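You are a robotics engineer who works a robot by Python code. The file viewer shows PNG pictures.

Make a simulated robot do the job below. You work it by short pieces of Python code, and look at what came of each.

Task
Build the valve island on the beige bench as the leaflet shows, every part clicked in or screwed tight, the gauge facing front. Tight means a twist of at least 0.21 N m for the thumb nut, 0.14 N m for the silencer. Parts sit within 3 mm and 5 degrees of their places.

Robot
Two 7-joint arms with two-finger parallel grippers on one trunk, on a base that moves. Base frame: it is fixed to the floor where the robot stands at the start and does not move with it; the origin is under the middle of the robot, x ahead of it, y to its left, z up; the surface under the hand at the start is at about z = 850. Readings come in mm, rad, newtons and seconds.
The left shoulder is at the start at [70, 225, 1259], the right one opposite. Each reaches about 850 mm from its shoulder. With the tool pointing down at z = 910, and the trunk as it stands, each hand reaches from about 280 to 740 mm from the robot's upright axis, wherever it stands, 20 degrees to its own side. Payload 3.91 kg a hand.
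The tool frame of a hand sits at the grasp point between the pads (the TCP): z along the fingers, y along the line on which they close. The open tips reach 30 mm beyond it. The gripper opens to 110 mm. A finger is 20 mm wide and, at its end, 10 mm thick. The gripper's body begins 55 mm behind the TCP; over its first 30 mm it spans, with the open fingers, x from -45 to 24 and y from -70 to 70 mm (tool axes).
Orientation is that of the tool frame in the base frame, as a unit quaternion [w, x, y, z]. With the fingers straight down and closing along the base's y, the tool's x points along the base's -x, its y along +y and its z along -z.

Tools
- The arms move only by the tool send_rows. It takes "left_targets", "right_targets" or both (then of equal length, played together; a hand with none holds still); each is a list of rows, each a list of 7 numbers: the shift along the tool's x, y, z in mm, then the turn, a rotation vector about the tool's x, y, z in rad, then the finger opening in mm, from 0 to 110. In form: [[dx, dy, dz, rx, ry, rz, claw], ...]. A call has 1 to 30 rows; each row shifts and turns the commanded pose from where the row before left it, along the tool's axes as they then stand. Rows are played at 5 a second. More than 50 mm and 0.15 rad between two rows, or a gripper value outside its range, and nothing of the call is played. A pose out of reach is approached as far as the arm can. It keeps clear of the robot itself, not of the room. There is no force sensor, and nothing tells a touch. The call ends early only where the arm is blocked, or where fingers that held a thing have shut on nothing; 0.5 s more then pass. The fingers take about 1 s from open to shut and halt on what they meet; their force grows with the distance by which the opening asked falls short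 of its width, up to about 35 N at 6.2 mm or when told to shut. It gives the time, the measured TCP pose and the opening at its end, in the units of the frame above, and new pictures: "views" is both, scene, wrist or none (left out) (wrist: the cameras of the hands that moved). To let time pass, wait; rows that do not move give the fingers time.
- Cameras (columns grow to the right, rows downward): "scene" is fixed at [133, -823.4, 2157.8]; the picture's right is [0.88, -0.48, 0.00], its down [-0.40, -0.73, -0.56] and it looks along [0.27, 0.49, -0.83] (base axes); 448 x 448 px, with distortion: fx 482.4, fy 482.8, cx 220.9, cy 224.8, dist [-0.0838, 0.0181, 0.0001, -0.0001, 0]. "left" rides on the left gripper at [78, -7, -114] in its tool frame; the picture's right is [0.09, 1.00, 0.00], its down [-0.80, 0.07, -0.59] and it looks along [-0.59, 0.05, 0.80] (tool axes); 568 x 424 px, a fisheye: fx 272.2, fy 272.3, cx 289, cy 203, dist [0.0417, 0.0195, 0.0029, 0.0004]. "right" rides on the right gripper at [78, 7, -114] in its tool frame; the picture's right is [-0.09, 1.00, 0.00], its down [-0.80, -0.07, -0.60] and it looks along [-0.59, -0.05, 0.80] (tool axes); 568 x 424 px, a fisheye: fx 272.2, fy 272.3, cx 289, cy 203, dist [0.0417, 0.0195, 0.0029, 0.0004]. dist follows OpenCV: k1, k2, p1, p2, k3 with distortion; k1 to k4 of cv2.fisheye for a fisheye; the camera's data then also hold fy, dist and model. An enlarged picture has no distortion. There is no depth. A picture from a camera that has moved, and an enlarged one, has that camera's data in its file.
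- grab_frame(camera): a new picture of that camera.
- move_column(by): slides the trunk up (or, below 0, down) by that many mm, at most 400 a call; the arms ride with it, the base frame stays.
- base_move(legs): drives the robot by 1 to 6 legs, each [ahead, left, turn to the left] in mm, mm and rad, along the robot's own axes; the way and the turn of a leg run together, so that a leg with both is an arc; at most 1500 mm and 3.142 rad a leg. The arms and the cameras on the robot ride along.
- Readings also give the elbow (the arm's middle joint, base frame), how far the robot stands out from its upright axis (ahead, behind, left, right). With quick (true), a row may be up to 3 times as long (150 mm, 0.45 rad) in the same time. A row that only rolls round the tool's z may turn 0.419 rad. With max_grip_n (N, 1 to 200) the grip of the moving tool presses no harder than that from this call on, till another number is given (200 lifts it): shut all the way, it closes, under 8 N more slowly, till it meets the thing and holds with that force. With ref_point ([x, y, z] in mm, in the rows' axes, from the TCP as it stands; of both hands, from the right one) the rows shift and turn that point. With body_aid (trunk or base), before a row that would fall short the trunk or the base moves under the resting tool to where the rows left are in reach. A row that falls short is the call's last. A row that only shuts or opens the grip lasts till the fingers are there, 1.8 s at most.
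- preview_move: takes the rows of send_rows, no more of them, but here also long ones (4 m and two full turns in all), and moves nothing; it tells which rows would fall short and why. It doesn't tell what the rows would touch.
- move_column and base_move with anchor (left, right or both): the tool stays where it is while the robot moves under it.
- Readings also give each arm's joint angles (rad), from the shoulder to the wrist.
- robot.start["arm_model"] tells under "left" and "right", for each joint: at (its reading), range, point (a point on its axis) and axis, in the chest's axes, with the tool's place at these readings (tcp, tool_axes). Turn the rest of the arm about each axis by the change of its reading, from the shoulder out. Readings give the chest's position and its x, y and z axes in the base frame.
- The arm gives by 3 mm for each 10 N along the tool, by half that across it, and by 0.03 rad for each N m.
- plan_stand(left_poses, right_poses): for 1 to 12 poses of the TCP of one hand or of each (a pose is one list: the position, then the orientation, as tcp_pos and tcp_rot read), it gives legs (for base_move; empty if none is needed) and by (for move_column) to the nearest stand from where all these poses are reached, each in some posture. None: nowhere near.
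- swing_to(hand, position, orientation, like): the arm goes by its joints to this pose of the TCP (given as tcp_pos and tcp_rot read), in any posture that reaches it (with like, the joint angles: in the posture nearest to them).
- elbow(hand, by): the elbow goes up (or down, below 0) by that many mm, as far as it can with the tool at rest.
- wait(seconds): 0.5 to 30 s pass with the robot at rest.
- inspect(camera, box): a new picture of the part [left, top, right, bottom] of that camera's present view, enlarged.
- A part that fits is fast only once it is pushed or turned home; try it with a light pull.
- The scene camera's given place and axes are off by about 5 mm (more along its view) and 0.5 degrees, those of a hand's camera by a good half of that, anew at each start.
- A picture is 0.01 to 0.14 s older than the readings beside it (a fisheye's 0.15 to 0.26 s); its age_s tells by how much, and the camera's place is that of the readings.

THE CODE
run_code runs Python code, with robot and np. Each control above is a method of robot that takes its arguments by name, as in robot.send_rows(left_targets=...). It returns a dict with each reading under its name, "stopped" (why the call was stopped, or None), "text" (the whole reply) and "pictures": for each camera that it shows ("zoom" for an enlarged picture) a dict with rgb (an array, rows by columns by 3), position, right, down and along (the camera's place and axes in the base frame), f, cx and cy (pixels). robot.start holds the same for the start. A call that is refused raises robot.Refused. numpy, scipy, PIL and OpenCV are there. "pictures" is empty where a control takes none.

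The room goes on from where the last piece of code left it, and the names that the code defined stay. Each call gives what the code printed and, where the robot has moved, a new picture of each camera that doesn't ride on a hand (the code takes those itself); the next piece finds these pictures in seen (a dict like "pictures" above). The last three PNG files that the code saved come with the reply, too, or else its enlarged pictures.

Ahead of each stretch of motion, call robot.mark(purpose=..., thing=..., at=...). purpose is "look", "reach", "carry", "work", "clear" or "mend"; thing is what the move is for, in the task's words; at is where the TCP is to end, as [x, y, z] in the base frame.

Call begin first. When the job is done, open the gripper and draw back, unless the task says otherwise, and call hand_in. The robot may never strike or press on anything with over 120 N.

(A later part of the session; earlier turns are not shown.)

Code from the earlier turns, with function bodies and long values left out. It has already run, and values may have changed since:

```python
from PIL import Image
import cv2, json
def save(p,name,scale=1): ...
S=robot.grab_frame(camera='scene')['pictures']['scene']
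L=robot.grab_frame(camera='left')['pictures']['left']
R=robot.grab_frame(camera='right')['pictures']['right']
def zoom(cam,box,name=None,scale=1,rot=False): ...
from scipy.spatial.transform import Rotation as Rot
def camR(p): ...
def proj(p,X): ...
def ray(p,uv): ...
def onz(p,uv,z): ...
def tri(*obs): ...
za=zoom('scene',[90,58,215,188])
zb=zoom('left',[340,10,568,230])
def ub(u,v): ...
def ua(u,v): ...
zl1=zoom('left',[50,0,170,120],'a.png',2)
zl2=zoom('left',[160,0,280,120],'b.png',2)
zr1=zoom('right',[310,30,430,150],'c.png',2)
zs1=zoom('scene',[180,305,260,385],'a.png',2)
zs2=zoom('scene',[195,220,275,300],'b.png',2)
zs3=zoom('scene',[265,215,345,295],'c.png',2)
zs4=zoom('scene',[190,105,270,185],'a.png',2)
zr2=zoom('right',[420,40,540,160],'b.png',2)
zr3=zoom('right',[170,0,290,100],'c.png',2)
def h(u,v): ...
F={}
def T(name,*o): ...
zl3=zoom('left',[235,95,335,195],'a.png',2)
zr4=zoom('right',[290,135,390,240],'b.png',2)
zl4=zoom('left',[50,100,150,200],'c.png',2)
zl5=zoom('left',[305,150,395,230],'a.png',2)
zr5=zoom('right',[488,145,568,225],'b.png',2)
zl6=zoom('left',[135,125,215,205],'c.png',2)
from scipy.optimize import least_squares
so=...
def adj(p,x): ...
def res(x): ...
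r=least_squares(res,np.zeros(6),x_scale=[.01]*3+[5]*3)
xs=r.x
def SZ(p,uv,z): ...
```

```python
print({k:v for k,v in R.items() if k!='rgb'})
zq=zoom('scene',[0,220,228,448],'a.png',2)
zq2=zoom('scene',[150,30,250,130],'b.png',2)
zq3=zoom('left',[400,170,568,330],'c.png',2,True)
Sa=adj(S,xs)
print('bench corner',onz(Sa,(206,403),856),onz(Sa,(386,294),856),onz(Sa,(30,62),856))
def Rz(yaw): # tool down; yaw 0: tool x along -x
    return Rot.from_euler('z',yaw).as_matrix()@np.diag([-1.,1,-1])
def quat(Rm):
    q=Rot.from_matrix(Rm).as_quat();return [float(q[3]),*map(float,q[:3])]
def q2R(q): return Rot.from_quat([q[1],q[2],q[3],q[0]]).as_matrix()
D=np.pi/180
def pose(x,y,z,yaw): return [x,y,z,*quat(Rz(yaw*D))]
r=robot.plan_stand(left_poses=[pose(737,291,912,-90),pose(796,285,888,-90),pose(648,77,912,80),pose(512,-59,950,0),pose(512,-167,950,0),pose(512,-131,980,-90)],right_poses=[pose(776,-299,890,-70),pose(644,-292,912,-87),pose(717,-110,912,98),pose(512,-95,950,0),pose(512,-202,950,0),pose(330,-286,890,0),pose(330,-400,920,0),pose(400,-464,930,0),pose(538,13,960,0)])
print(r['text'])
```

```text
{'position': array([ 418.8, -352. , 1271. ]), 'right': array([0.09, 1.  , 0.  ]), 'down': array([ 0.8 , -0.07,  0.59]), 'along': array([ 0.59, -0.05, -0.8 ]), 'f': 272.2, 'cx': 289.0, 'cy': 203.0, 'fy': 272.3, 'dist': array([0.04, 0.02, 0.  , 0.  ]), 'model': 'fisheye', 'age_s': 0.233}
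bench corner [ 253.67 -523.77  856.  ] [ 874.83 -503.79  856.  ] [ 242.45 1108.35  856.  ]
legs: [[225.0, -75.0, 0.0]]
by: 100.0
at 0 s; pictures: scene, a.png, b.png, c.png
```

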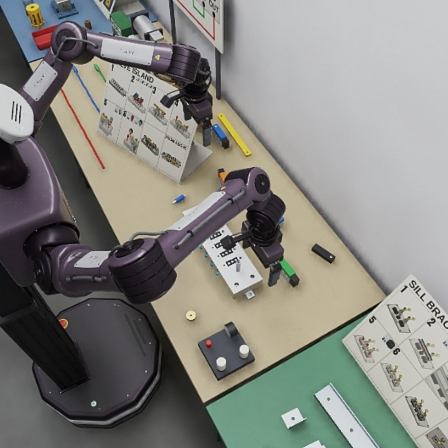

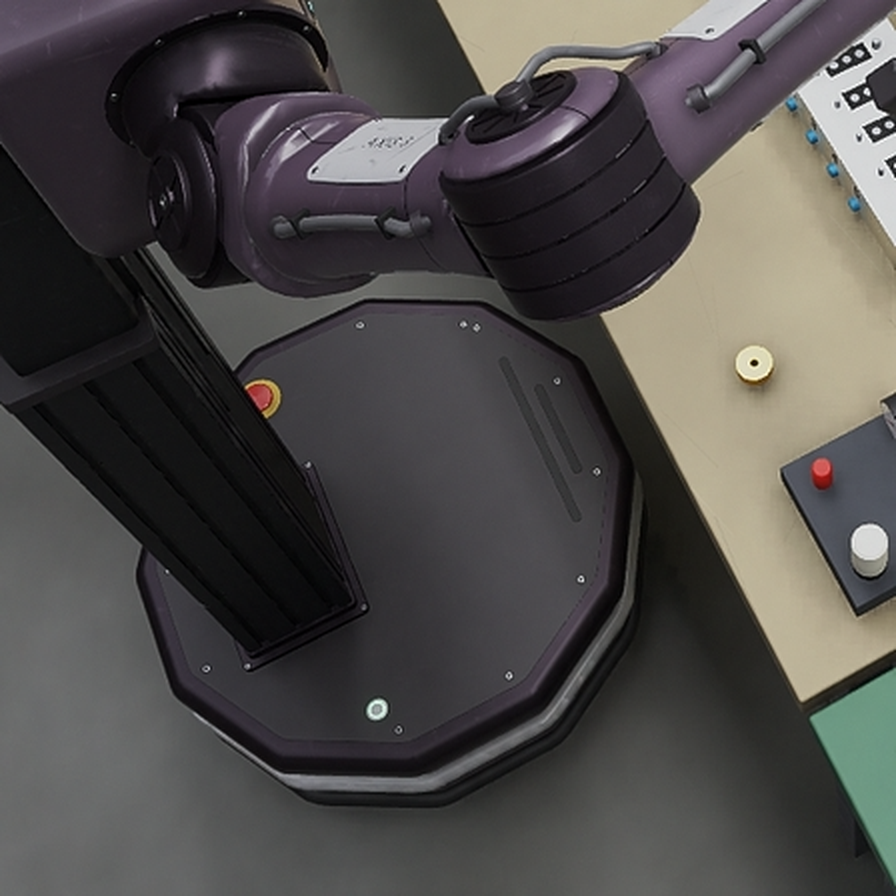

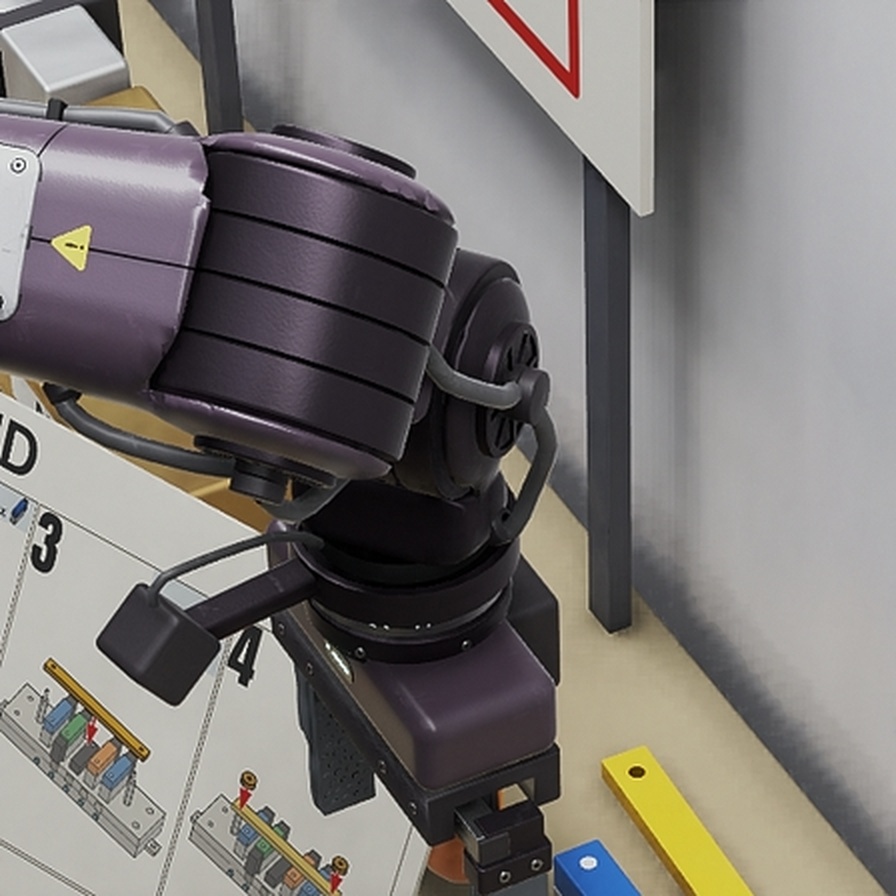

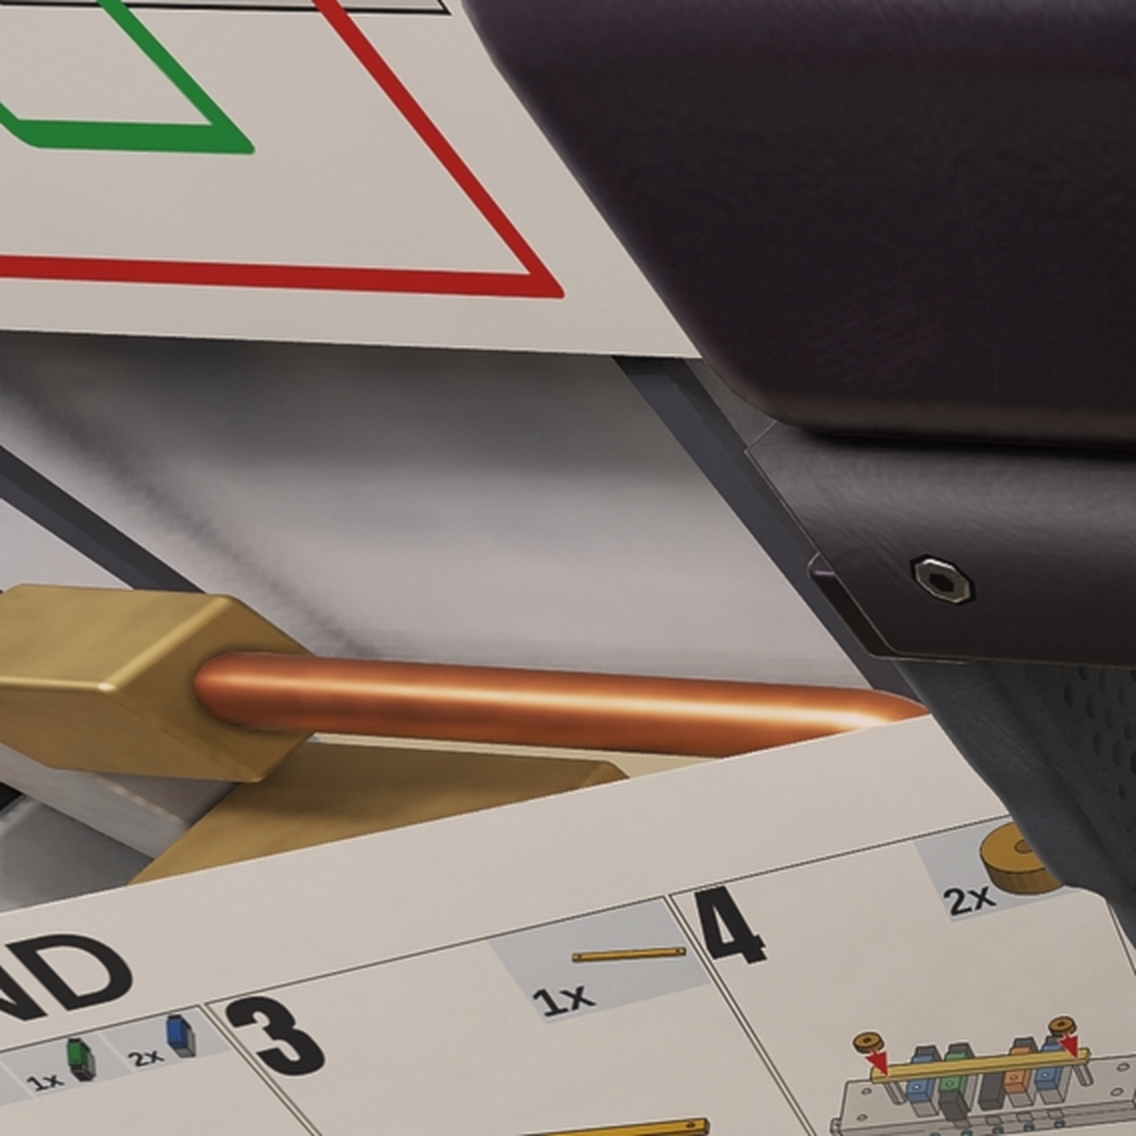

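```python
AM=robot.start['arm_model']
def fk(hand,q,chest=np.array([5.9,-1.7,1258.8])):
    m=AM[hand];Rm=np.eye(3);t=np.zeros(3);pts=[];ax=[]
    for i in range(7):
        a=np.array(m['axis'][i]);a=a/np.linalg.norm(a);p=np.array(m['point'][i])
        pts.append(Rm@p+t+chest);ax.append(Rm@a)
        Ri=cv2.Rodrigues(a*(q[i]-m['at'][i]))[0];ti=p-Ri@p
        t=Rm@ti+t;Rm=Rm@Ri
    return Rm@np.array(m['tcp'])+t+chest,Rm@np.array(m['tool_axes']).T,np.array(pts),np.array(ax)
def ik(hand,p,Rt,q0,chest,it=80):
    q=np.array(q0,float);rg=np.array(AM[hand]['range'])
    for _ in range(it):
        pp,RR,pts,ax=fk(hand,q,chest)
        e=np.r_[(p-pp)/300,cv2.Rodrigues(Rt@RR.T)[0][:,0]]
        if np.linalg.norm(e)<1e-4:break
        J=np.vstack([np.cross(ax,pp-pts).T/300,ax.T]);Jw=J.copy()
        for k in range(3):
            dq=Jw.T@np.linalg.solve(Jw@Jw.T+1e-3*np.eye(6),e)
            bad=((q<=rg[:,0]+.0051)&(dq<0))|((q>=rg[:,1]-.0051)&(dq>0))
            if not bad.any():break
            Jw[:,bad]=0
        dq*=min(1,.3/max(abs(dq).max(),1e-9));q=np.clip(q+dq,rg[:,0]+.005,rg[:,1]-.005)
    return q,np.linalg.norm(e[:3])*300,np.linalg.norm(e[3:])
st=robot.start
for hand in('left','right'):print(fk(hand,st[hand+'_joint angles'])[0])
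for bx,by,bz in[(0,0,0),(100,0,0),(130,0,0),(130,0,-100),(130,0,-200),(160,0,0)]:
    ch=np.array([11+bx,-1.7+by,1254+bz]);print('base',bx,by,bz)
    for hand,ps in(('left',[(737,291,912,-90),(796,285,888,-90),(648,77,912,80),(512,-59,950,0),(512,-167,950,0),(512,-131,980,-90)]),('right',[(776,-299,890,-70),(644,-292,912,-87),(717,-110,912,98),(512,-95,950,0),(512,-202,950,0),(330,-286,890,0),(330,-400,920,0),(538,13,960,0)])):
        for x,y,z,yw in ps:
            q,ep,er=ik(hand,np.array([x,y,z]),Rz(yw*D),st[hand+'_joint angles'],ch)
            print('  ',hand,(x,y,z,yw),q,round(ep,1),round(er,3),fk(hand,q,ch)[2][3].round(),fk(hand,q,ch)[2][4].round())
print('post foot',SZ(zq2,(612,630),857),'pipe foot',SZ(zs4,(125,265),857))
```

```text
. 1236.]
   right (776, -299, 890, -70) [-1.15  2.56  0.56  1.08 -0.94  0.72  3.  ] 155.9 0.34 [ 416. -381. 1346.] [ 681. -357. 1243.]
   right (644, -292, 912, -87) [-1.15  2.27  1.01  1.26 -1.46  0.4   3.  ] 154.1 0.413 [ 366. -445. 1331.] [ 643. -381. 1302.]
   right (717, -110, 912, 98) [-1.15  2.56  0.8   1.66 -0.8   0.26  0.95] 99.7 0.218 [ 417. -378. 1350.] [ 597. -203. 1214.]
   right (512, -95, 950, 0) [-1.15  2.56  0.97  2.08 -1.03  0.14  3.  ] 25.2 0.064 [ 416. -376. 1353.] [ 492. -132. 1225.]
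   right (512, -202, 950, 0) [-0.98  2.47  0.68  2.09 -0.93  0.17  2.84] 0.0 0.0 [ 385. -402. 1378.] [ 500. -198. 1214.]
   right (330, -286, 890, 0) [-0.93  1.61  0.37  2.5  -1.2  -0.42  2.45] 0.0 0.0 [ 202. -525. 1252.] [ 353. -306. 1149.]
   right (330, -400, 920, 0) [ 0.26  2.09 -0.94  2.4  -0.78 -0.07  2.06] 0.0 0.0 [ 152. -494. 1388.] [ 332. -405. 1185.]
   right (538, 13, 960, 0) [-1.15  2.56  1.06  2.06 -0.96  0.18  3.  ] 89.0 0.216 [ 416. -375. 1354.] [ 496. -121. 1250.]
base 130 0 0
   left (737, 291, 912, -90) [ 1.86  0.42 -2.56  1.16 -0.83  0.56  0.82] 0.0 0.0 [ 477.  337. 1317.] [ 708.  264. 1165.]
   left (796, 285, 888, -90) [ 1.59  0.19 -2.56  0.59 -0.89  0.78  0.67] 0.0 0.0 [ 502.  272. 1244.] [ 763.  244. 1131.]
   left (648, 77, 912, 80) [ 1.3  -0.16 -0.45  0.04 -1.46 -1.16  3.  ] 74.6 0.191 [ 494.  168. 1193.] [ 765.  126. 1111.]
   left (512, -59, 950, 0) [ 1.5   0.09 -1.65  1.58 -1.46 -0.03  3.  ] 21.9 0.083 [ 505.  232. 1231.] [ 545.  -50. 1206.]
   left (512, -167, 950, 0) [ 1.52 -0.33 -1.68  1.14 -1.46  0.03  3.  ] 16.1 0.052 [ 482.  109. 1239.] [ 531. -171. 1209.]
   left (512, -131, 980, -90) [ 2.04 -0.27 -2.05  1.57 -0.96  0.46  1.87] 0.0 0.0 [ 463.  128. 1376.] [ 480. -121. 1237.]
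   right (776, -299, 890, -70) [-1.15  2.56  0.77  1.19 -1.25  0.5   3.  ] 135.0 0.355 [ 446. -378. 1349.] [ 707. -297. 1266.]
   right (644, -292, 912, -87) [-1.15  2.14  1.01  1.37 -1.46  0.36  3.  ] 150.4 0.427 [ 370. -468. 1319.] [ 647. -406. 1284.]
   right (717, -110, 912, 98) [-1.15  2.56  0.81  1.71 -0.82  0.24  0.98] 86.2 0.191 [ 447. -378. 1350.] [ 616. -195. 1211.]
   right (512, -95, 950, 0) [-1.15  2.56  0.96  2.12 -1.02  0.13  3.  ] 23.1 0.071 [ 446. -376. 1352.] [ 510. -130. 1221.]
   right (512, -202, 950, 0) [-0.95  2.43  0.66  2.2  -0.94  0.12  2.88] 0.0 0.0 [ 406. -411. 1380.] [ 503. -200. 1214.]
   right (330, -286, 890, 0) [-0.75  1.24  0.25  2.51 -1.46 -0.55  2.31] 10.2 0.014 [ 157. -511. 1174.] [ 365. -319. 1135.]
   right (330, -400, 920, 0) [ 0.33  2.16 -1.1   2.46 -0.71 -0.1   1.99] 0.0 0.0 [ 164. -484. 1401.] [ 333. -407. 1185.]
   right (538, 13, 960, 0) [-1.15  2.56  1.06  2.1  -0.96  0.18  3.  ] 85.2 0.215 [ 446. -375. 1354.] [ 514. -119. 1247.]
base 130 0 -100
   left (737, 291, 912, -90) [ 2.07  0.43 -2.56  1.23 -0.98  0.67  0.77] 0.0 0.0 [ 456.  341. 1273.] [ 705.  258. 1161.]
   left (796, 285, 888, -90) [ 1.82  0.23 -2.56  0.75 -1.03  0.83  0.62] 0.0 0.0 [ 494.  284. 1213.] [ 764.  240. 1129.]
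   left (648, 77, 912, 80) [ 1.48 -0.25 -2.56  0.04 -1.46  1.12  3.  ] 130.6 0.376 [ 491.  139. 1112.] [ 768.   73. 1095.]
   left (512, -59, 950, 0) [ 1.84  0.06 -1.69  1.59 -1.46  0.34  3.  ] 31.1 0.121 [ 495.  224. 1235.] [ 535.  -58. 1210.]
   left (512, -167, 950, 0) [ 1.88 -0.38 -1.74  1.13 -1.46  0.44  3.  ] 24.6 0.088 [ 465.   97. 1236.] [ 516. -183. 1208.]
   left (512, -131, 980, -90) [ 2.24 -0.2  -1.92  1.58 -1.06  0.65  1.84] 0.0 0.0 [ 437.  147. 1329.] [ 468. -119. 1230.]
   right (776, -299, 890, -70) [-1.15  2.56  0.82  1.03 -1.29  0.61  3.  ] 83.6 0.209 [ 447. -377. 1250.] [ 723. -323. 1201.]
   right (644, -292, 912, -87) [-1.15  2.56  0.61  0.91 -1.46  0.95  3.  ] 116.1 0.347 [ 446. -380. 1247.] [ 724. -384. 1182.]
   right (717, -110, 912, 98) [-1.15  2.56  1.05  1.63 -1.12  0.31  0.92] 57.6 0.156 [ 446. -375. 1254.] [ 631. -169. 1183.]
   right (512, -95, 950, 0) [-1.15  2.54  1.31  2.09 -1.38  0.33  3.  ] 14.3 0.05 [ 442. -379. 1258.] [ 506. -104. 1214.]
   right (512, -202, 950, 0) [-0.68  2.37  0.76  2.26 -1.1   0.39  2.89] 0.0 0.0 [ 357. -425. 1321.] [ 484. -195. 1209.]
   right (330, -286, 890, 0) [ 0.82  1.66 -0.98  2.51 -1.46  0.02  2.44] 57.5 0.115 [ 207. -525. 1169.] [ 402. -321. 1129.]
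   right (330, -400, 920, 0) [ 1.24  2.17 -1.24  2.51 -1.46  0.18  1.95] 11.3 0.023 [  63. -484. 1211.] [ 335. -402. 1182.]
   right (538, 13, 960, 0) [-1.15  2.56  1.35  2.04 -1.24  0.34  3.  ] 69.0 0.186 [ 445. -373. 1260.] [ 513.  -98. 1227.]
base 130 0 -200
   left (737, 291, 912, -90) [ 2.23  0.39 -2.56  1.18 -1.17  0.82  0.65] 0.0 0.0 [ 437.  329. 1215.] [ 704.  247. 1153.]
   left (796, 285, 888, -90) [ 1.87  0.12 -2.56  0.46 -1.42  0.97  0.25] 0.1 0.0 [ 496.  251. 1127.] [ 780.  225. 1120.]
   left (648, 77, 912, 80) [ 2.23 -0.24 -2.56  0.92 -1.46  1.7   3.  ] 208.4 0.998 [ 443.  144. 1219.] [ 677.  -15. 1175.]
   left (512, -59, 950, 0) [ 2.2   0.02 -1.74  1.56 -1.46  0.69  3.  ] 25.8 0.099 [ 449.  212. 1229.] [ 502.  -68. 1208.]
   left (512, -167, 950, 0) [ 2.23 -0.39 -1.79  1.12 -1.46  0.79  3.  ] 17.8 0.066 [ 420.   92. 1218.] [ 483. -186. 1199.]
   left (512, -131, 980, -90) [ 2.43 -0.18 -1.85  1.49 -1.18  0.88  1.73] 0.0 0.0 [ 399.  153. 1272.] [ 455. -122. 1218.]
   right (776, -299, 890, -70) [-1.15  2.56  1.03  0.95 -1.46  0.51  3.  ] 42.8 0.147 [ 446. -375. 1154.] [ 726. -316. 1156.]
   right (644, -292, 912, -87) [-0.9   2.56  0.57  1.07 -1.46  0.94  3.  ] 146.0 0.322 [ 416. -381. 1203.] [ 698. -357. 1170.]
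   right (717, -110, 912, 98) [-1.15  2.56  1.34  1.53 -1.46  0.34  0.81] 55.5 0.132 [ 445. -373. 1159.] [ 633. -159. 1174.]
   right (512, -95, 950, 0) [-0.89  2.56  1.36  2.05 -1.46  0.6   3.  ] 7.6 0.025 [ 410. -373. 1218.] [ 479.  -96. 1204.]
   right (512, -202, 950, 0) [-0.45  2.37  0.85  2.2  -1.26  0.68  2.82] 0.0 0.0 [ 315. -423. 1253.] [ 467. -187. 1198.]
   right (330, -286, 890, 0) [ 0.35  2.   -0.03  2.51 -1.46  0.65  2.44] 68.4 0.139 [ 181. -497. 1180.] [ 388. -302. 1153.]
   right (330, -400, 920, 0) [ 0.95  2.37 -0.64  2.51 -1.46  0.64  1.95] 9.7 0.02 [  46. -442. 1189.] [ 322. -370. 1174.]
   right (538, 13, 960, 0) [-1.09  2.56  1.58  1.99 -1.46  0.48  3.  ] 66.5 0.185 [ 437. -373. 1176.] [ 495.  -95. 1208.]
base 160 0 0
   left (737, 291, 912, -90) [ 1.92  0.5  -2.56  1.33 -0.83  0.48  0.86] 0.0 0.0 [ 494.  359. 1331.] [ 711.  269. 1169.]
   left (796, 285, 888, -90) [ 1.72  0.31 -2.56  0.92 -0.82  0.64  0.79] 0.0 0.0 [ 523.  307. 1282.] [ 764.  253. 1138.]
   left (648, 77, 912, 80) [ 1.27 -0.17 -0.36  0.04 -1.46 -1.26  3.  ] 94.4 0.23 [ 522.  167. 1186.] [ 789.  121. 1095.]
   left (512, -59, 950, 0) [ 1.46  0.12 -1.63  1.65 -1.46 -0.05  3.  ] 33.5 0.129 [ 534.  240. 1220.] [ 562.  -44. 1200.]
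   left (512, -167, 950, 0) [ 1.5  -0.33 -1.68  1.17 -1.46  0.02  3.  ] 29.3 0.096 [ 512.  108. 1233.] [ 549. -174. 1204.]
   left (512, -131, 980, -90) [ 2.05 -0.26 -2.01  1.66 -0.97  0.42  1.95] 0.0 0.0 [ 492.  129. 1379.] [ 484. -120. 1239.]
   right (776, -299, 890, -70) [-1.15  2.56  0.76  1.2  -1.28  0.52  3.  ] 126.3 0.35 [ 476. -378. 1349.] [ 735. -296. 1261.]
   right (644, -292, 912, -87) [-1.15  1.74  1.04  1.76 -1.33  0.12  3.  ] 144.9 0.462 [ 300. -518. 1274.] [ 574. -444. 1239.]
   right (717, -110, 912, 98) [-1.15  2.56  0.81  1.76 -0.84  0.22  1.02] 73.8 0.165 [ 477. -377. 1350.] [ 634. -186. 1208.]
   right (512, -95, 950, 0) [-1.15  2.56  0.94  2.17 -1.01  0.12  3.  ] 26.6 0.1 [ 477. -376. 1352.] [ 526. -130. 1216.]
   right (512, -202, 950, 0) [-0.93  2.4   0.65  2.3  -0.94  0.07  2.93] 0.0 0.0 [ 427. -420. 1381.] [ 507. -201. 1215.]
   right (330, -286, 890, 0) [-0.94  1.08  0.38  2.51 -1.46 -0.62  2.16] 24.0 0.03 [ 139. -494. 1160.] [ 372. -334. 1120.]
   right (330, -400, 920, 0) [ 0.95  2.18 -1.58  2.5  -0.97 -0.18  1.83] 0.0 0.0 [ 108. -482. 1345.] [ 334. -413. 1184.]
   right (538, 13, 960, 0) [-1.15  2.56  1.05  2.14 -0.95  0.17  3.  ] 83.4 0.224 [ 476. -375. 1354.] [ 533. -118. 1243.]
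post foot [840.94 488.09 857.  ] pipe foot [706.34 377.99 857.  ]
at 0 s; pictures: none, as the robot has not moved
```

```python
import time
rng=np.random.default_rng(0)
def sols(hand,p,yaw,ch,n=40):
    rg=np.array(AM[hand]['range']);out=[]
    for _ in range(n):
        q,ep,er=ik(hand,np.array(p,float),Rz(yaw*D),rng.uniform(rg[:,0],rg[:,1]),ch,50)
        if ep<.5 and er<.003: out.append(q)
    return out
ch=np.array([11+120,-1.7,1254])
t=time.time()
for hand,p,yw in[('left',(512,-59,950),180),('left',(737,291,912),90),('right',(512,-131,950),180),('right',(776,-299,890),110)]:
    print(hand,p,yw)
    for q in sorted(sols(hand,p,yw,ch,30),key=lambda q:q[2]): 
        f=fk(hand,q,ch);print('  ',q,f[2][3].round(),f[2][4].round())
print(time.time()-t)
```

```text
left (512, -59, 950) 180
   [ 2.38 -0.4  -2.5   1.81 -0.21  0.5   0.61] [ 394.   98. 1441.] [ 483.  -38. 1206.]
   [ 1.63  0.05 -1.76  1.66 -1.38  0.04  0.03] [ 496.  221. 1268.] [ 509.  -59. 1215.]
left (737, 291, 912) 90
   [ 1.76  0.44 -2.38  1.04 -1.    0.5  -2.47] [ 470.  341. 1293.] [ 715.  263. 1168.]
   [ 1.7   0.47 -2.23  0.99 -1.11  0.41 -2.56] [ 469.  348. 1278.] [ 721.  266. 1171.]
   [ 0.72  0.15 -0.22  1.06  0.95 -1.89  0.72] [ 408.  265. 1045.] [ 690.  237. 1079.]
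   [ 0.63  0.09  0.05  1.21  0.14 -1.84  1.34] [ 388.  251. 1025.] [ 667.  275. 1082.]
   [ 0.62  0.08  0.08  1.21  0.05 -1.84  1.41] [ 387.  249. 1024.] [ 666.  280. 1082.]
   [ 0.63  0.07  0.1   1.21 -0.01 -1.84  1.46] [ 388.  248. 1024.] [ 665.  283. 1082.]
   [ 0.63  0.07  0.11  1.21 -0.05 -1.84  1.48] [ 388.  247. 1024.] [ 665.  285. 1082.]
   [ 0.73  0.01  0.39  1.07 -0.92 -1.89  2.16] [ 410.  237. 1044.] [ 678.  331. 1079.]
   [ 0.88  0.03  0.55  0.81 -1.45 -1.98  2.62] [ 438.  243. 1077.] [ 702.  351. 1072.]
   [ 1.41 -0.28  1.53  0.8   1.46 -0.1  -0.51] [ 486.  160. 1210.] [ 741.  284. 1177.]
   [ 1.63 -0.26  2.06  0.95  1.21  0.32 -0.74] [ 490.  166. 1263.] [ 721.  308. 1173.]
   [ 1.73 -0.21  2.3   1.03  1.03  0.48 -0.89] [ 490.  176. 1290.] [ 710.  313. 1168.]
right (512, -131, 950) 180
   [ 2.27  0.3  -2.56  2.14 -0.64  0.24  0.03] [ 426. -303. 1431.] [ 494. -132. 1213.]
   [ 1.96  0.58 -2.18  2.1  -1.08  0.1  -0.12] [ 439. -375. 1346.] [ 504. -130. 1215.]
   [ 1.62  0.7  -1.77  2.06 -1.4  -0.04 -0.21] [ 438. -402. 1263.] [ 515. -132. 1215.]
   [ 1.55  0.7  -1.69  2.05 -1.46 -0.07 -0.23] [ 437. -404. 1249.] [ 517. -132. 1215.]
   [ 1.54  0.7  -1.69  2.05 -1.46 -0.08 -0.23] [ 437. -404. 1248.] [ 517. -132. 1215.]
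   [ 1.54  0.7  -1.69  2.05 -1.46 -0.08 -0.23] [ 437. -404. 1248.] [ 517. -132. 1215.]
right (776, -299, 890) 110
   [ 1.43  0.16 -2.11  0.22 -1.29  0.51 -0.17] [ 490. -256. 1205.] [ 770. -263. 1146.]
   [ 1.44  0.16 -2.11  0.23 -1.29  0.5  -0.17] [ 490. -256. 1206.] [ 770. -263. 1146.]
   [ 1.34  0.22 -0.7   0.04 -1.29 -0.8  -0.76] [ 486. -279. 1202.] [ 755. -348. 1132.]
   [ 0.88  0.05 -0.03  0.74  0.81 -1.64 -2.75] [ 440. -238. 1081.] [ 726. -244. 1075.]
   [ 0.94  0.02 -0.    0.64  0.98 -1.59 -2.91] [ 450. -232. 1095.] [ 735. -236. 1078.]
   [ 0.95  0.01  0.01  0.61  1.01 -1.57 -2.95] [ 453. -230. 1099.] [ 738. -235. 1080.]
   [ 0.97  0.01  0.02  0.6   1.04 -1.56 -2.98] [ 454. -229. 1102.] [ 739. -234. 1081.]
   [ 0.79  0.08  0.02  0.88  0.36 -1.69 -2.35] [ 424. -249. 1060.] [ 708. -268. 1071.]
   [ 0.77  0.09  0.1   0.91 -0.06 -1.69 -1.99] [ 419. -254. 1056.] [ 702. -293. 1071.]
   [ 0.91  0.17  0.17  0.67 -0.93 -1.61 -1.23] [ 441. -280. 1090.] [ 718. -347. 1077.]
   [ 1.19 -0.04  0.41  0.28  1.27 -1.16  3.  ] [ 481. -220. 1162.] [ 762. -232. 1110.]
   [ 1.19 -0.04  0.41  0.28  1.27 -1.16  3.  ] [ 481. -220. 1162.] [ 762. -232. 1110.]
   [ 1.19 -0.04  0.41  0.28  1.27 -1.15  3.  ] [ 481. -220. 1162.] [ 762. -232. 1110.]
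   [ 1.19 -0.04  0.41  0.28  1.27 -1.15  3.  ] [ 481. -220. 1162.] [ 762. -232. 1110.]
   [1.44 0.09 2.14 0.23 1.29 0.51 2.36] [ 489. -269. 1206.] [ 761. -332. 1146.]
   [ 1.6  -0.01  2.44  0.64  0.98  0.68  1.97] [ 496. -235. 1248.] [ 741. -331. 1138.]
   [ 1.65 -0.01  2.56  0.72  0.84  0.74  1.82] [ 496. -234. 1262.] [ 734. -328. 1135.]
0.9797463417053223
at 0 s; pictures: none, as the robot has not moved
```

```python
np.set_printoptions(precision=4,suppress=True,linewidth=150)
MOUNT={}
for hand,p in(('left',L),('right',R)):
    Rt=q2R(st[hand+'_tcp_rot']);tp=np.array(st[hand+'_tcp_pos'])
    print(st[hand+'_tcp_rot'],tp,Rt.T@(p['position']-tp));print(camR(p)@Rt)
np.set_printoptions(precision=2,suppress=True,linewidth=150)
def onx(p,uv,x):
    d=ray(p,uv);o=p['position'];return o+d*(x-o[0])/d[0]
tp=np.array(st['left_tcp_pos'])
for uv in[(875,400),(803,390),(700,390),(620,450),(490,640),(430,662),(330,668),(190,830),(0,1035),(430,1050)]:
    print(uv,onx(zl6,h(*uv),tp[0]-10)-tp)
print(onx(zl6,h(920,738),tp[0]+10)-tp)
print(onx(zl5,h(932,239),tp[0]-10)-tp,onx(zl5,h(826,560),tp[0]+10)-tp)
zf1=zoom('left',[90,125,215,250],'a.png',2)
zf2=zoom('right',[370,125,495,250],'b.png',2)
zq4=zoom('scene',[215,200,315,300],'c.png',2)
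```

```text
[0.001, 0.001, 1.0, 0.001] [ 558.1   91.1 1189.5] [  79.3555   -8.1308 -114.1753]
[[ 0.0898  0.996   0.0013]
 [-0.8027  0.0732 -0.5919]
 [-0.5896  0.0521  0.806 ]]
[-0.001, 0.0, 1.0, 0.0] [ 496.2 -360.4 1157.1] [  77.6276    8.4    -113.745 ]
[[-0.0891  0.996  -0.0018]
 [-0.8001 -0.0726 -0.5954]
 [-0.5932 -0.0516  0.8034]]
(875, 400) [-10.   -57.63 -28.79]
(803, 390) [-10.   -61.23 -29.25]
(700, 390) [-10.   -65.88 -28.35]
(620, 450) [-10.   -67.28 -21.41]
(490, 640) [-10.   -66.31  -3.22]
(430, 662) [-10.   -67.94  -1.07]
(330, 668) [-10.   -71.55  -0.  ]
(190, 830) [-10.   -71.5   12.52]
(0, 1035) [-10.   -71.85  25.87]
(430, 1050) [-10.   -57.62  25.04]
[ 10.   -58.15 -30.17]
[-10.    53.66 -28.37] [ 10.    54.32 -29.91]
at 0 s; pictures: a.png, b.png, c.png
```

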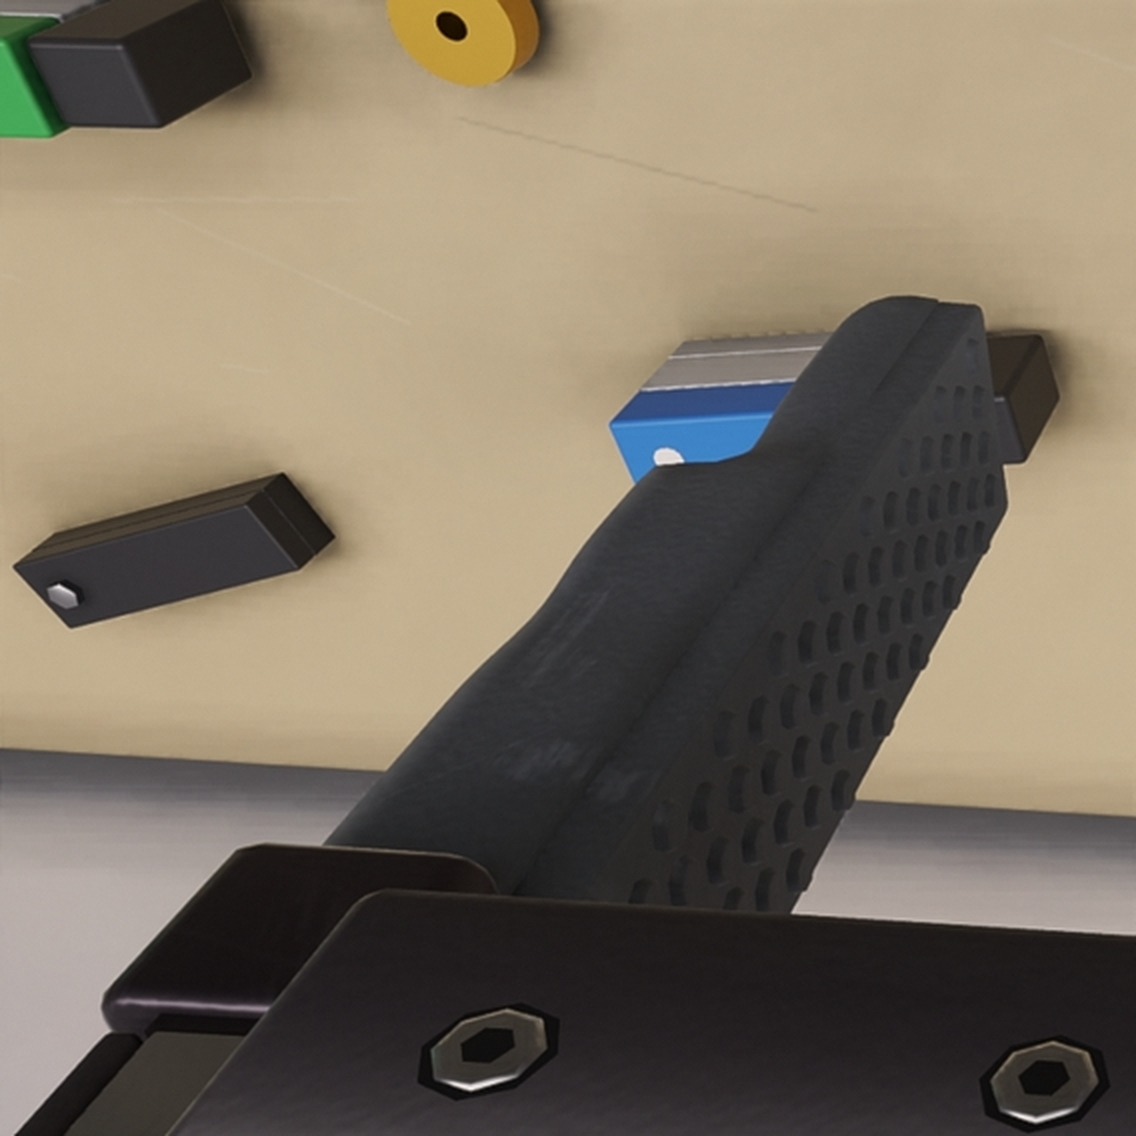

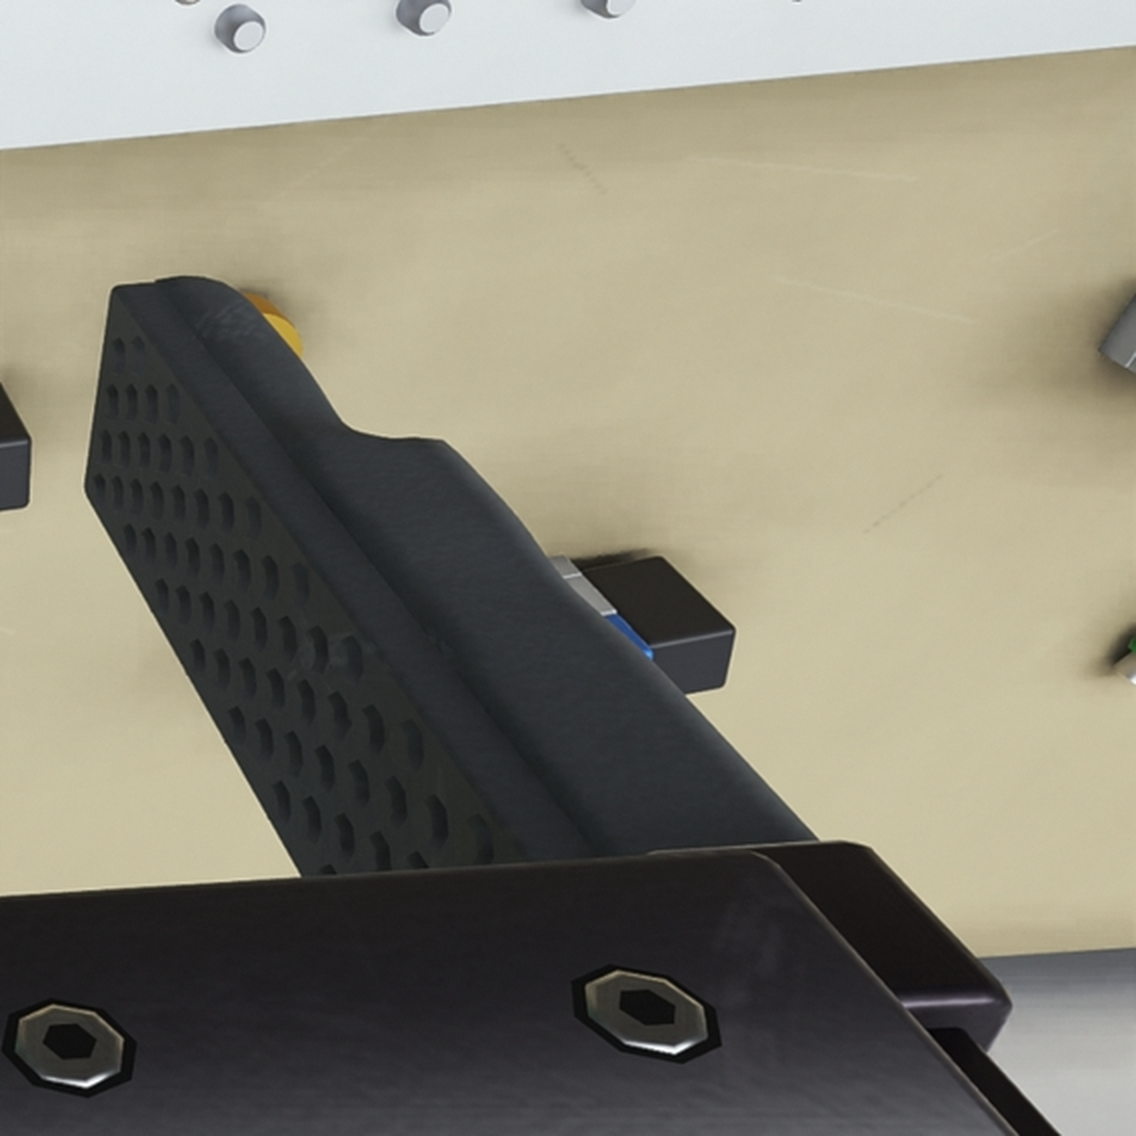

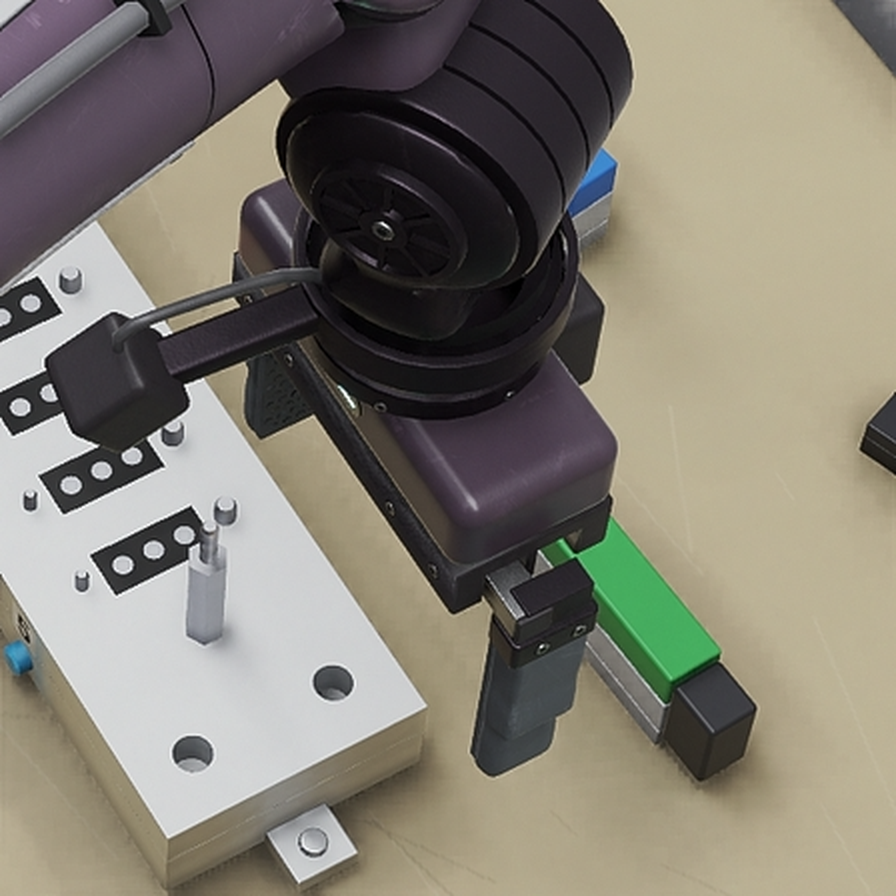

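```python
from scipy.ndimage import map_coordinates, gaussian_filter1d
def TT(Rm,t): M=np.eye(4);M[:3,:3]=Rm;M[:3,3]=t;return M
def X2T(x): return TT(cv2.Rodrigues(np.array(x[:3],float))[0],x[3:6])
def T2X(M): return np.r_[cv2.Rodrigues(M[:3,:3])[0][:,0],M[:3,3]]
inv=np.linalg.inv
def ap(M,P): return np.asarray(P,float)@M[:3,:3].T+M[:3,3]
def camT(p): return TT(camR(p).T,p['position'])
def withT(p,M):
    q=dict(p);q['right'],q['down'],q['along']=M[:3,0],M[:3,1],M[:3,2];q['position']=M[:3,3];return q
def pj(p,C): return np.stack([p['f']*C[:,0]/C[:,2]+p['cx'],p['f']*C[:,1]/C[:,2]+p['cy']],1)
def seg(a,b,n,trim=.08):
    a=np.array(a,float);b=np.array(b,float);s=np.linspace(trim,1-trim,n)[:,None]
    return np.hstack([a+(b-a)*s,np.tile((b-a)/np.linalg.norm(b-a),(n,1))])
def circ(c,r,n,a0=0,a1=2*np.pi):
    a=a0+(a1-a0)*(np.arange(n)+.5)/n
    return np.stack([c[0]+r*np.cos(a),c[1]+r*np.sin(a),c[2]+0*a,-np.sin(a),np.cos(a),0*a],1)
def rect(c,hx,hy,nx,ny,trim=.08):
    c=np.array(c,float);q=[c+[-hx,-hy,0],c+[hx,-hy,0],c+[hx,hy,0],c+[-hx,hy,0]]
    return np.vstack([seg(q[i],q[(i+1)%4],(nx,ny)[i%2],trim) for i in range(4)])
def edges(p,Tco,E,rg,minc=12):
    C=ap(Tco,E[:,:3]);uv=pj(p,C);t=pj(p,ap(Tco,E[:,:3]+.05*E[:,3:6]))-uv
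    t/=np.linalg.norm(t,axis=1)[:,None];n=np.stack([-t[:,1],t[:,0]],1) # outward for ccw loops seen from above
    H,W=p['rgb'].shape[:2];m=rg+4
    ok=(C[:,2]>20)&(uv[:,0]>m)&(uv[:,0]<W-1-m)&(uv[:,1]>m)&(uv[:,1]<H-1-m)
    s=np.arange(-rg-3,rg+3.01,.25);G=uv[:,None,:]+s[None,:,None]*n[:,None,:]
    pr=np.stack([map_coordinates(p['rgb'][:,:,k].astype(np.float32),[G[...,1],G[...,0]],order=1,mode='nearest') for k in range(3)],-1)
    g=gaussian_filter1d(pr,3,axis=1,order=1)*4;gm=np.linalg.norm(g,axis=2)/1.73
    if E.shape[1]>6:
        pol=E[:,6][:,None];gm=np.where((pol==0)|(g.sum(2)*pol>0),gm,0)
    gm[:,:11]=0;gm[:,-11:]=0
    k=gm.argmax(1).clip(11,len(s)-12);i=np.arange(len(k))
    a,b,c=gm[i,k-1],gm[i,k],gm[i,k+1];off=s[k]+.25*.5*(a-c)/np.minimum(a-2*b+c,-1e-6)
    ok&=(k>11)&(k<len(s)-12)
    cin,cout=pr[i,k-10],pr[i,k+10];con=np.linalg.norm(cin-cout,axis=1)/1.73
    ok&=con>(E[:,7] if E.shape[1]>7 else minc)
    return ok,uv+off[:,None]*n,n,cin,cout
def tag(E,pol,c): return np.hstack([E,np.tile([pol,c],(len(E),1))])
MS=dict(p=36.,dx=12.4,dr=3.45,gx=19.8,gy=8.2,hx=49.4,hy=167.5,ox=26.9,oy=145.,rR=6.3,rL=4.7)
def manE(s):
    E=[]
    for k in range(-2,3):
        E.append(tag(rect([0,k*s['p'],s.get('gz',0)],s['gx'],s['gy'],12,6),1,90))
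        for j in(-1,0,1):E.append(tag(circ([j*s['dx'],k*s['p'],s.get('gz',0)],s['dr'],12),-1,90))
    E.append(tag(rect([0,0,0],s['hx'],s['hy'],30,70,.02),-1,22))
    for j in(-1,1):
        E.append(tag(circ([j*s['ox'],-s['oy'],0],s['rR'],20),1,40));E.append(tag(circ([j*s['ox'],s['oy'],0],s['rL'],20),1,40))
    return np.vstack(E)
def fit(views,Ts,model,shape,free=(),rgs=(12,5,2.5,2.5),filt=None,verbose=True):
    # views: list of lists of zooms; Ts: object pose in each camera
    Ts=[t.copy() for t in Ts];shape=dict(shape)
    for it,rg in enumerate(rgs):
        E=model(shape);ob=[]
        for vi,v in enumerate(views):
            for p in v:
                ok,q,n,ci,co=edges(p,Ts[vi],E,rg)
                if filt: ok&=filt(E,ci,co)
                ob.append((vi,p,np.where(ok)[0],q[ok],n[ok]))
        def res(x):
            s=dict(shape);s.update({k:shape[k]+x[6*len(Ts)+i] for i,k in enumerate(free)});EE=model(s) if free else E
            return np.concatenate([((pj(p,ap(Ts[vi]@X2T(x[6*vi:6*vi+6]),EE[ix,:3]))-q)*n).sum(1) for vi,p,ix,q,n in ob])
        r=least_squares(res,np.zeros(6*len(Ts)+len(free)),loss='cauchy',f_scale=max(.4,rg/6),x_scale=([.01]*3+[1]*3)*len(Ts)+[1]*len(free))
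        Ts=[t@X2T(r.x[6*i:6*i+6]) for i,t in enumerate(Ts)]
        for i,k in enumerate(free):shape[k]+=float(r.x[6*len(Ts)+i])
    if verbose:print('fit n',len(r.fun),'med',np.median(abs(r.fun)).round(3),'in',(abs(r.fun)<.7).mean().round(2))
    return Ts,shape
def overlay(p,items,name,scale=2):
    im=cv2.resize(p['rgb'],None,fx=scale,fy=scale,interpolation=cv2.INTER_CUBIC)
    for Tco,E,col in items:
        C=ap(Tco,E[:,:3]);C=C[C[:,2]>10]
        for u,v in (pj(p,C)+.5)*scale-.5:
            if abs(u)<5000 and abs(v)<5000: cv2.circle(im,(int(round(u*16)),int(round(v*16))),20,col,-1,cv2.LINE_AA,4)
    Image.fromarray(im).save(name)
TM=TT(Rot.from_euler('z',.0055).as_matrix(),[512.7,-131,895])
def pnp(obs):
    P=np.array([o[0] for o in obs],float);U=np.array([[(h(*o[2])[0]-o[1]['cx'])/o[1]['f'],(h(*o[2])[1]-o[1]['cy'])/o[1]['f']] for o in obs])
    T0=inv(camT(obs[0][1]))@TM
    r=least_squares(lambda x:(lambda C:(C[:,:2]/C[:,2:]-U).ravel())(ap(T0@X2T(x),P)),np.zeros(6),x_scale=[.01]*3+[1]*3);return T0@X2T(r.x)
a,b=49.4,167.5
TL0=pnp([([-a,-b,0],zl1,(161,346)),([a,-b,0],zl1,(387,808)),([-a,b,0],zl2,(874,254)),([a,b,0],zl2,(876,846))])
TR0=pnp([([-a,-b,0],zr1,(213,388)),([a,-b,0],zr1,(209,956)),([-a,b,0],zr2,(972,351)),([a,b,0],zr2,(745,779))])
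MS['gz']=0.
(TL0,TR0),MS=fit([[zl1,zl2],[zr1,zr2]],[TL0,TR0],manE,MS,free=[k for k in MS if k!='p'],rgs=(4,2.5,2.5))
print({k:round(v,2) for k,v in MS.items()})
def show(M): x=T2X(M);return np.r_[x[3:],x[:3]/D]
print(show(camT(L)@TL0),show(camT(R)@TR0))
overlay(zr1,[(TR0,manE(MS),(255,0,0))],'a.png')
```

```text
fit n 1473 med 0.078 in 1.0
{'p': 36.0, 'dx': 12.0, 'dr': 3.5, 'gx': 19.95, 'gy': 8.99, 'hx': 49.64, 'hy': 167.7, 'ox': 26.98, 'oy': 144.94, 'rR': 6.76, 'rL': 4.66, 'gz': 0.36}
[ 513.31 -133.24  891.28   -0.2     0.04    0.23] [ 513.02 -129.74  893.25    0.14   -0.2     0.31]
at 0 s; pictures: a.png
```

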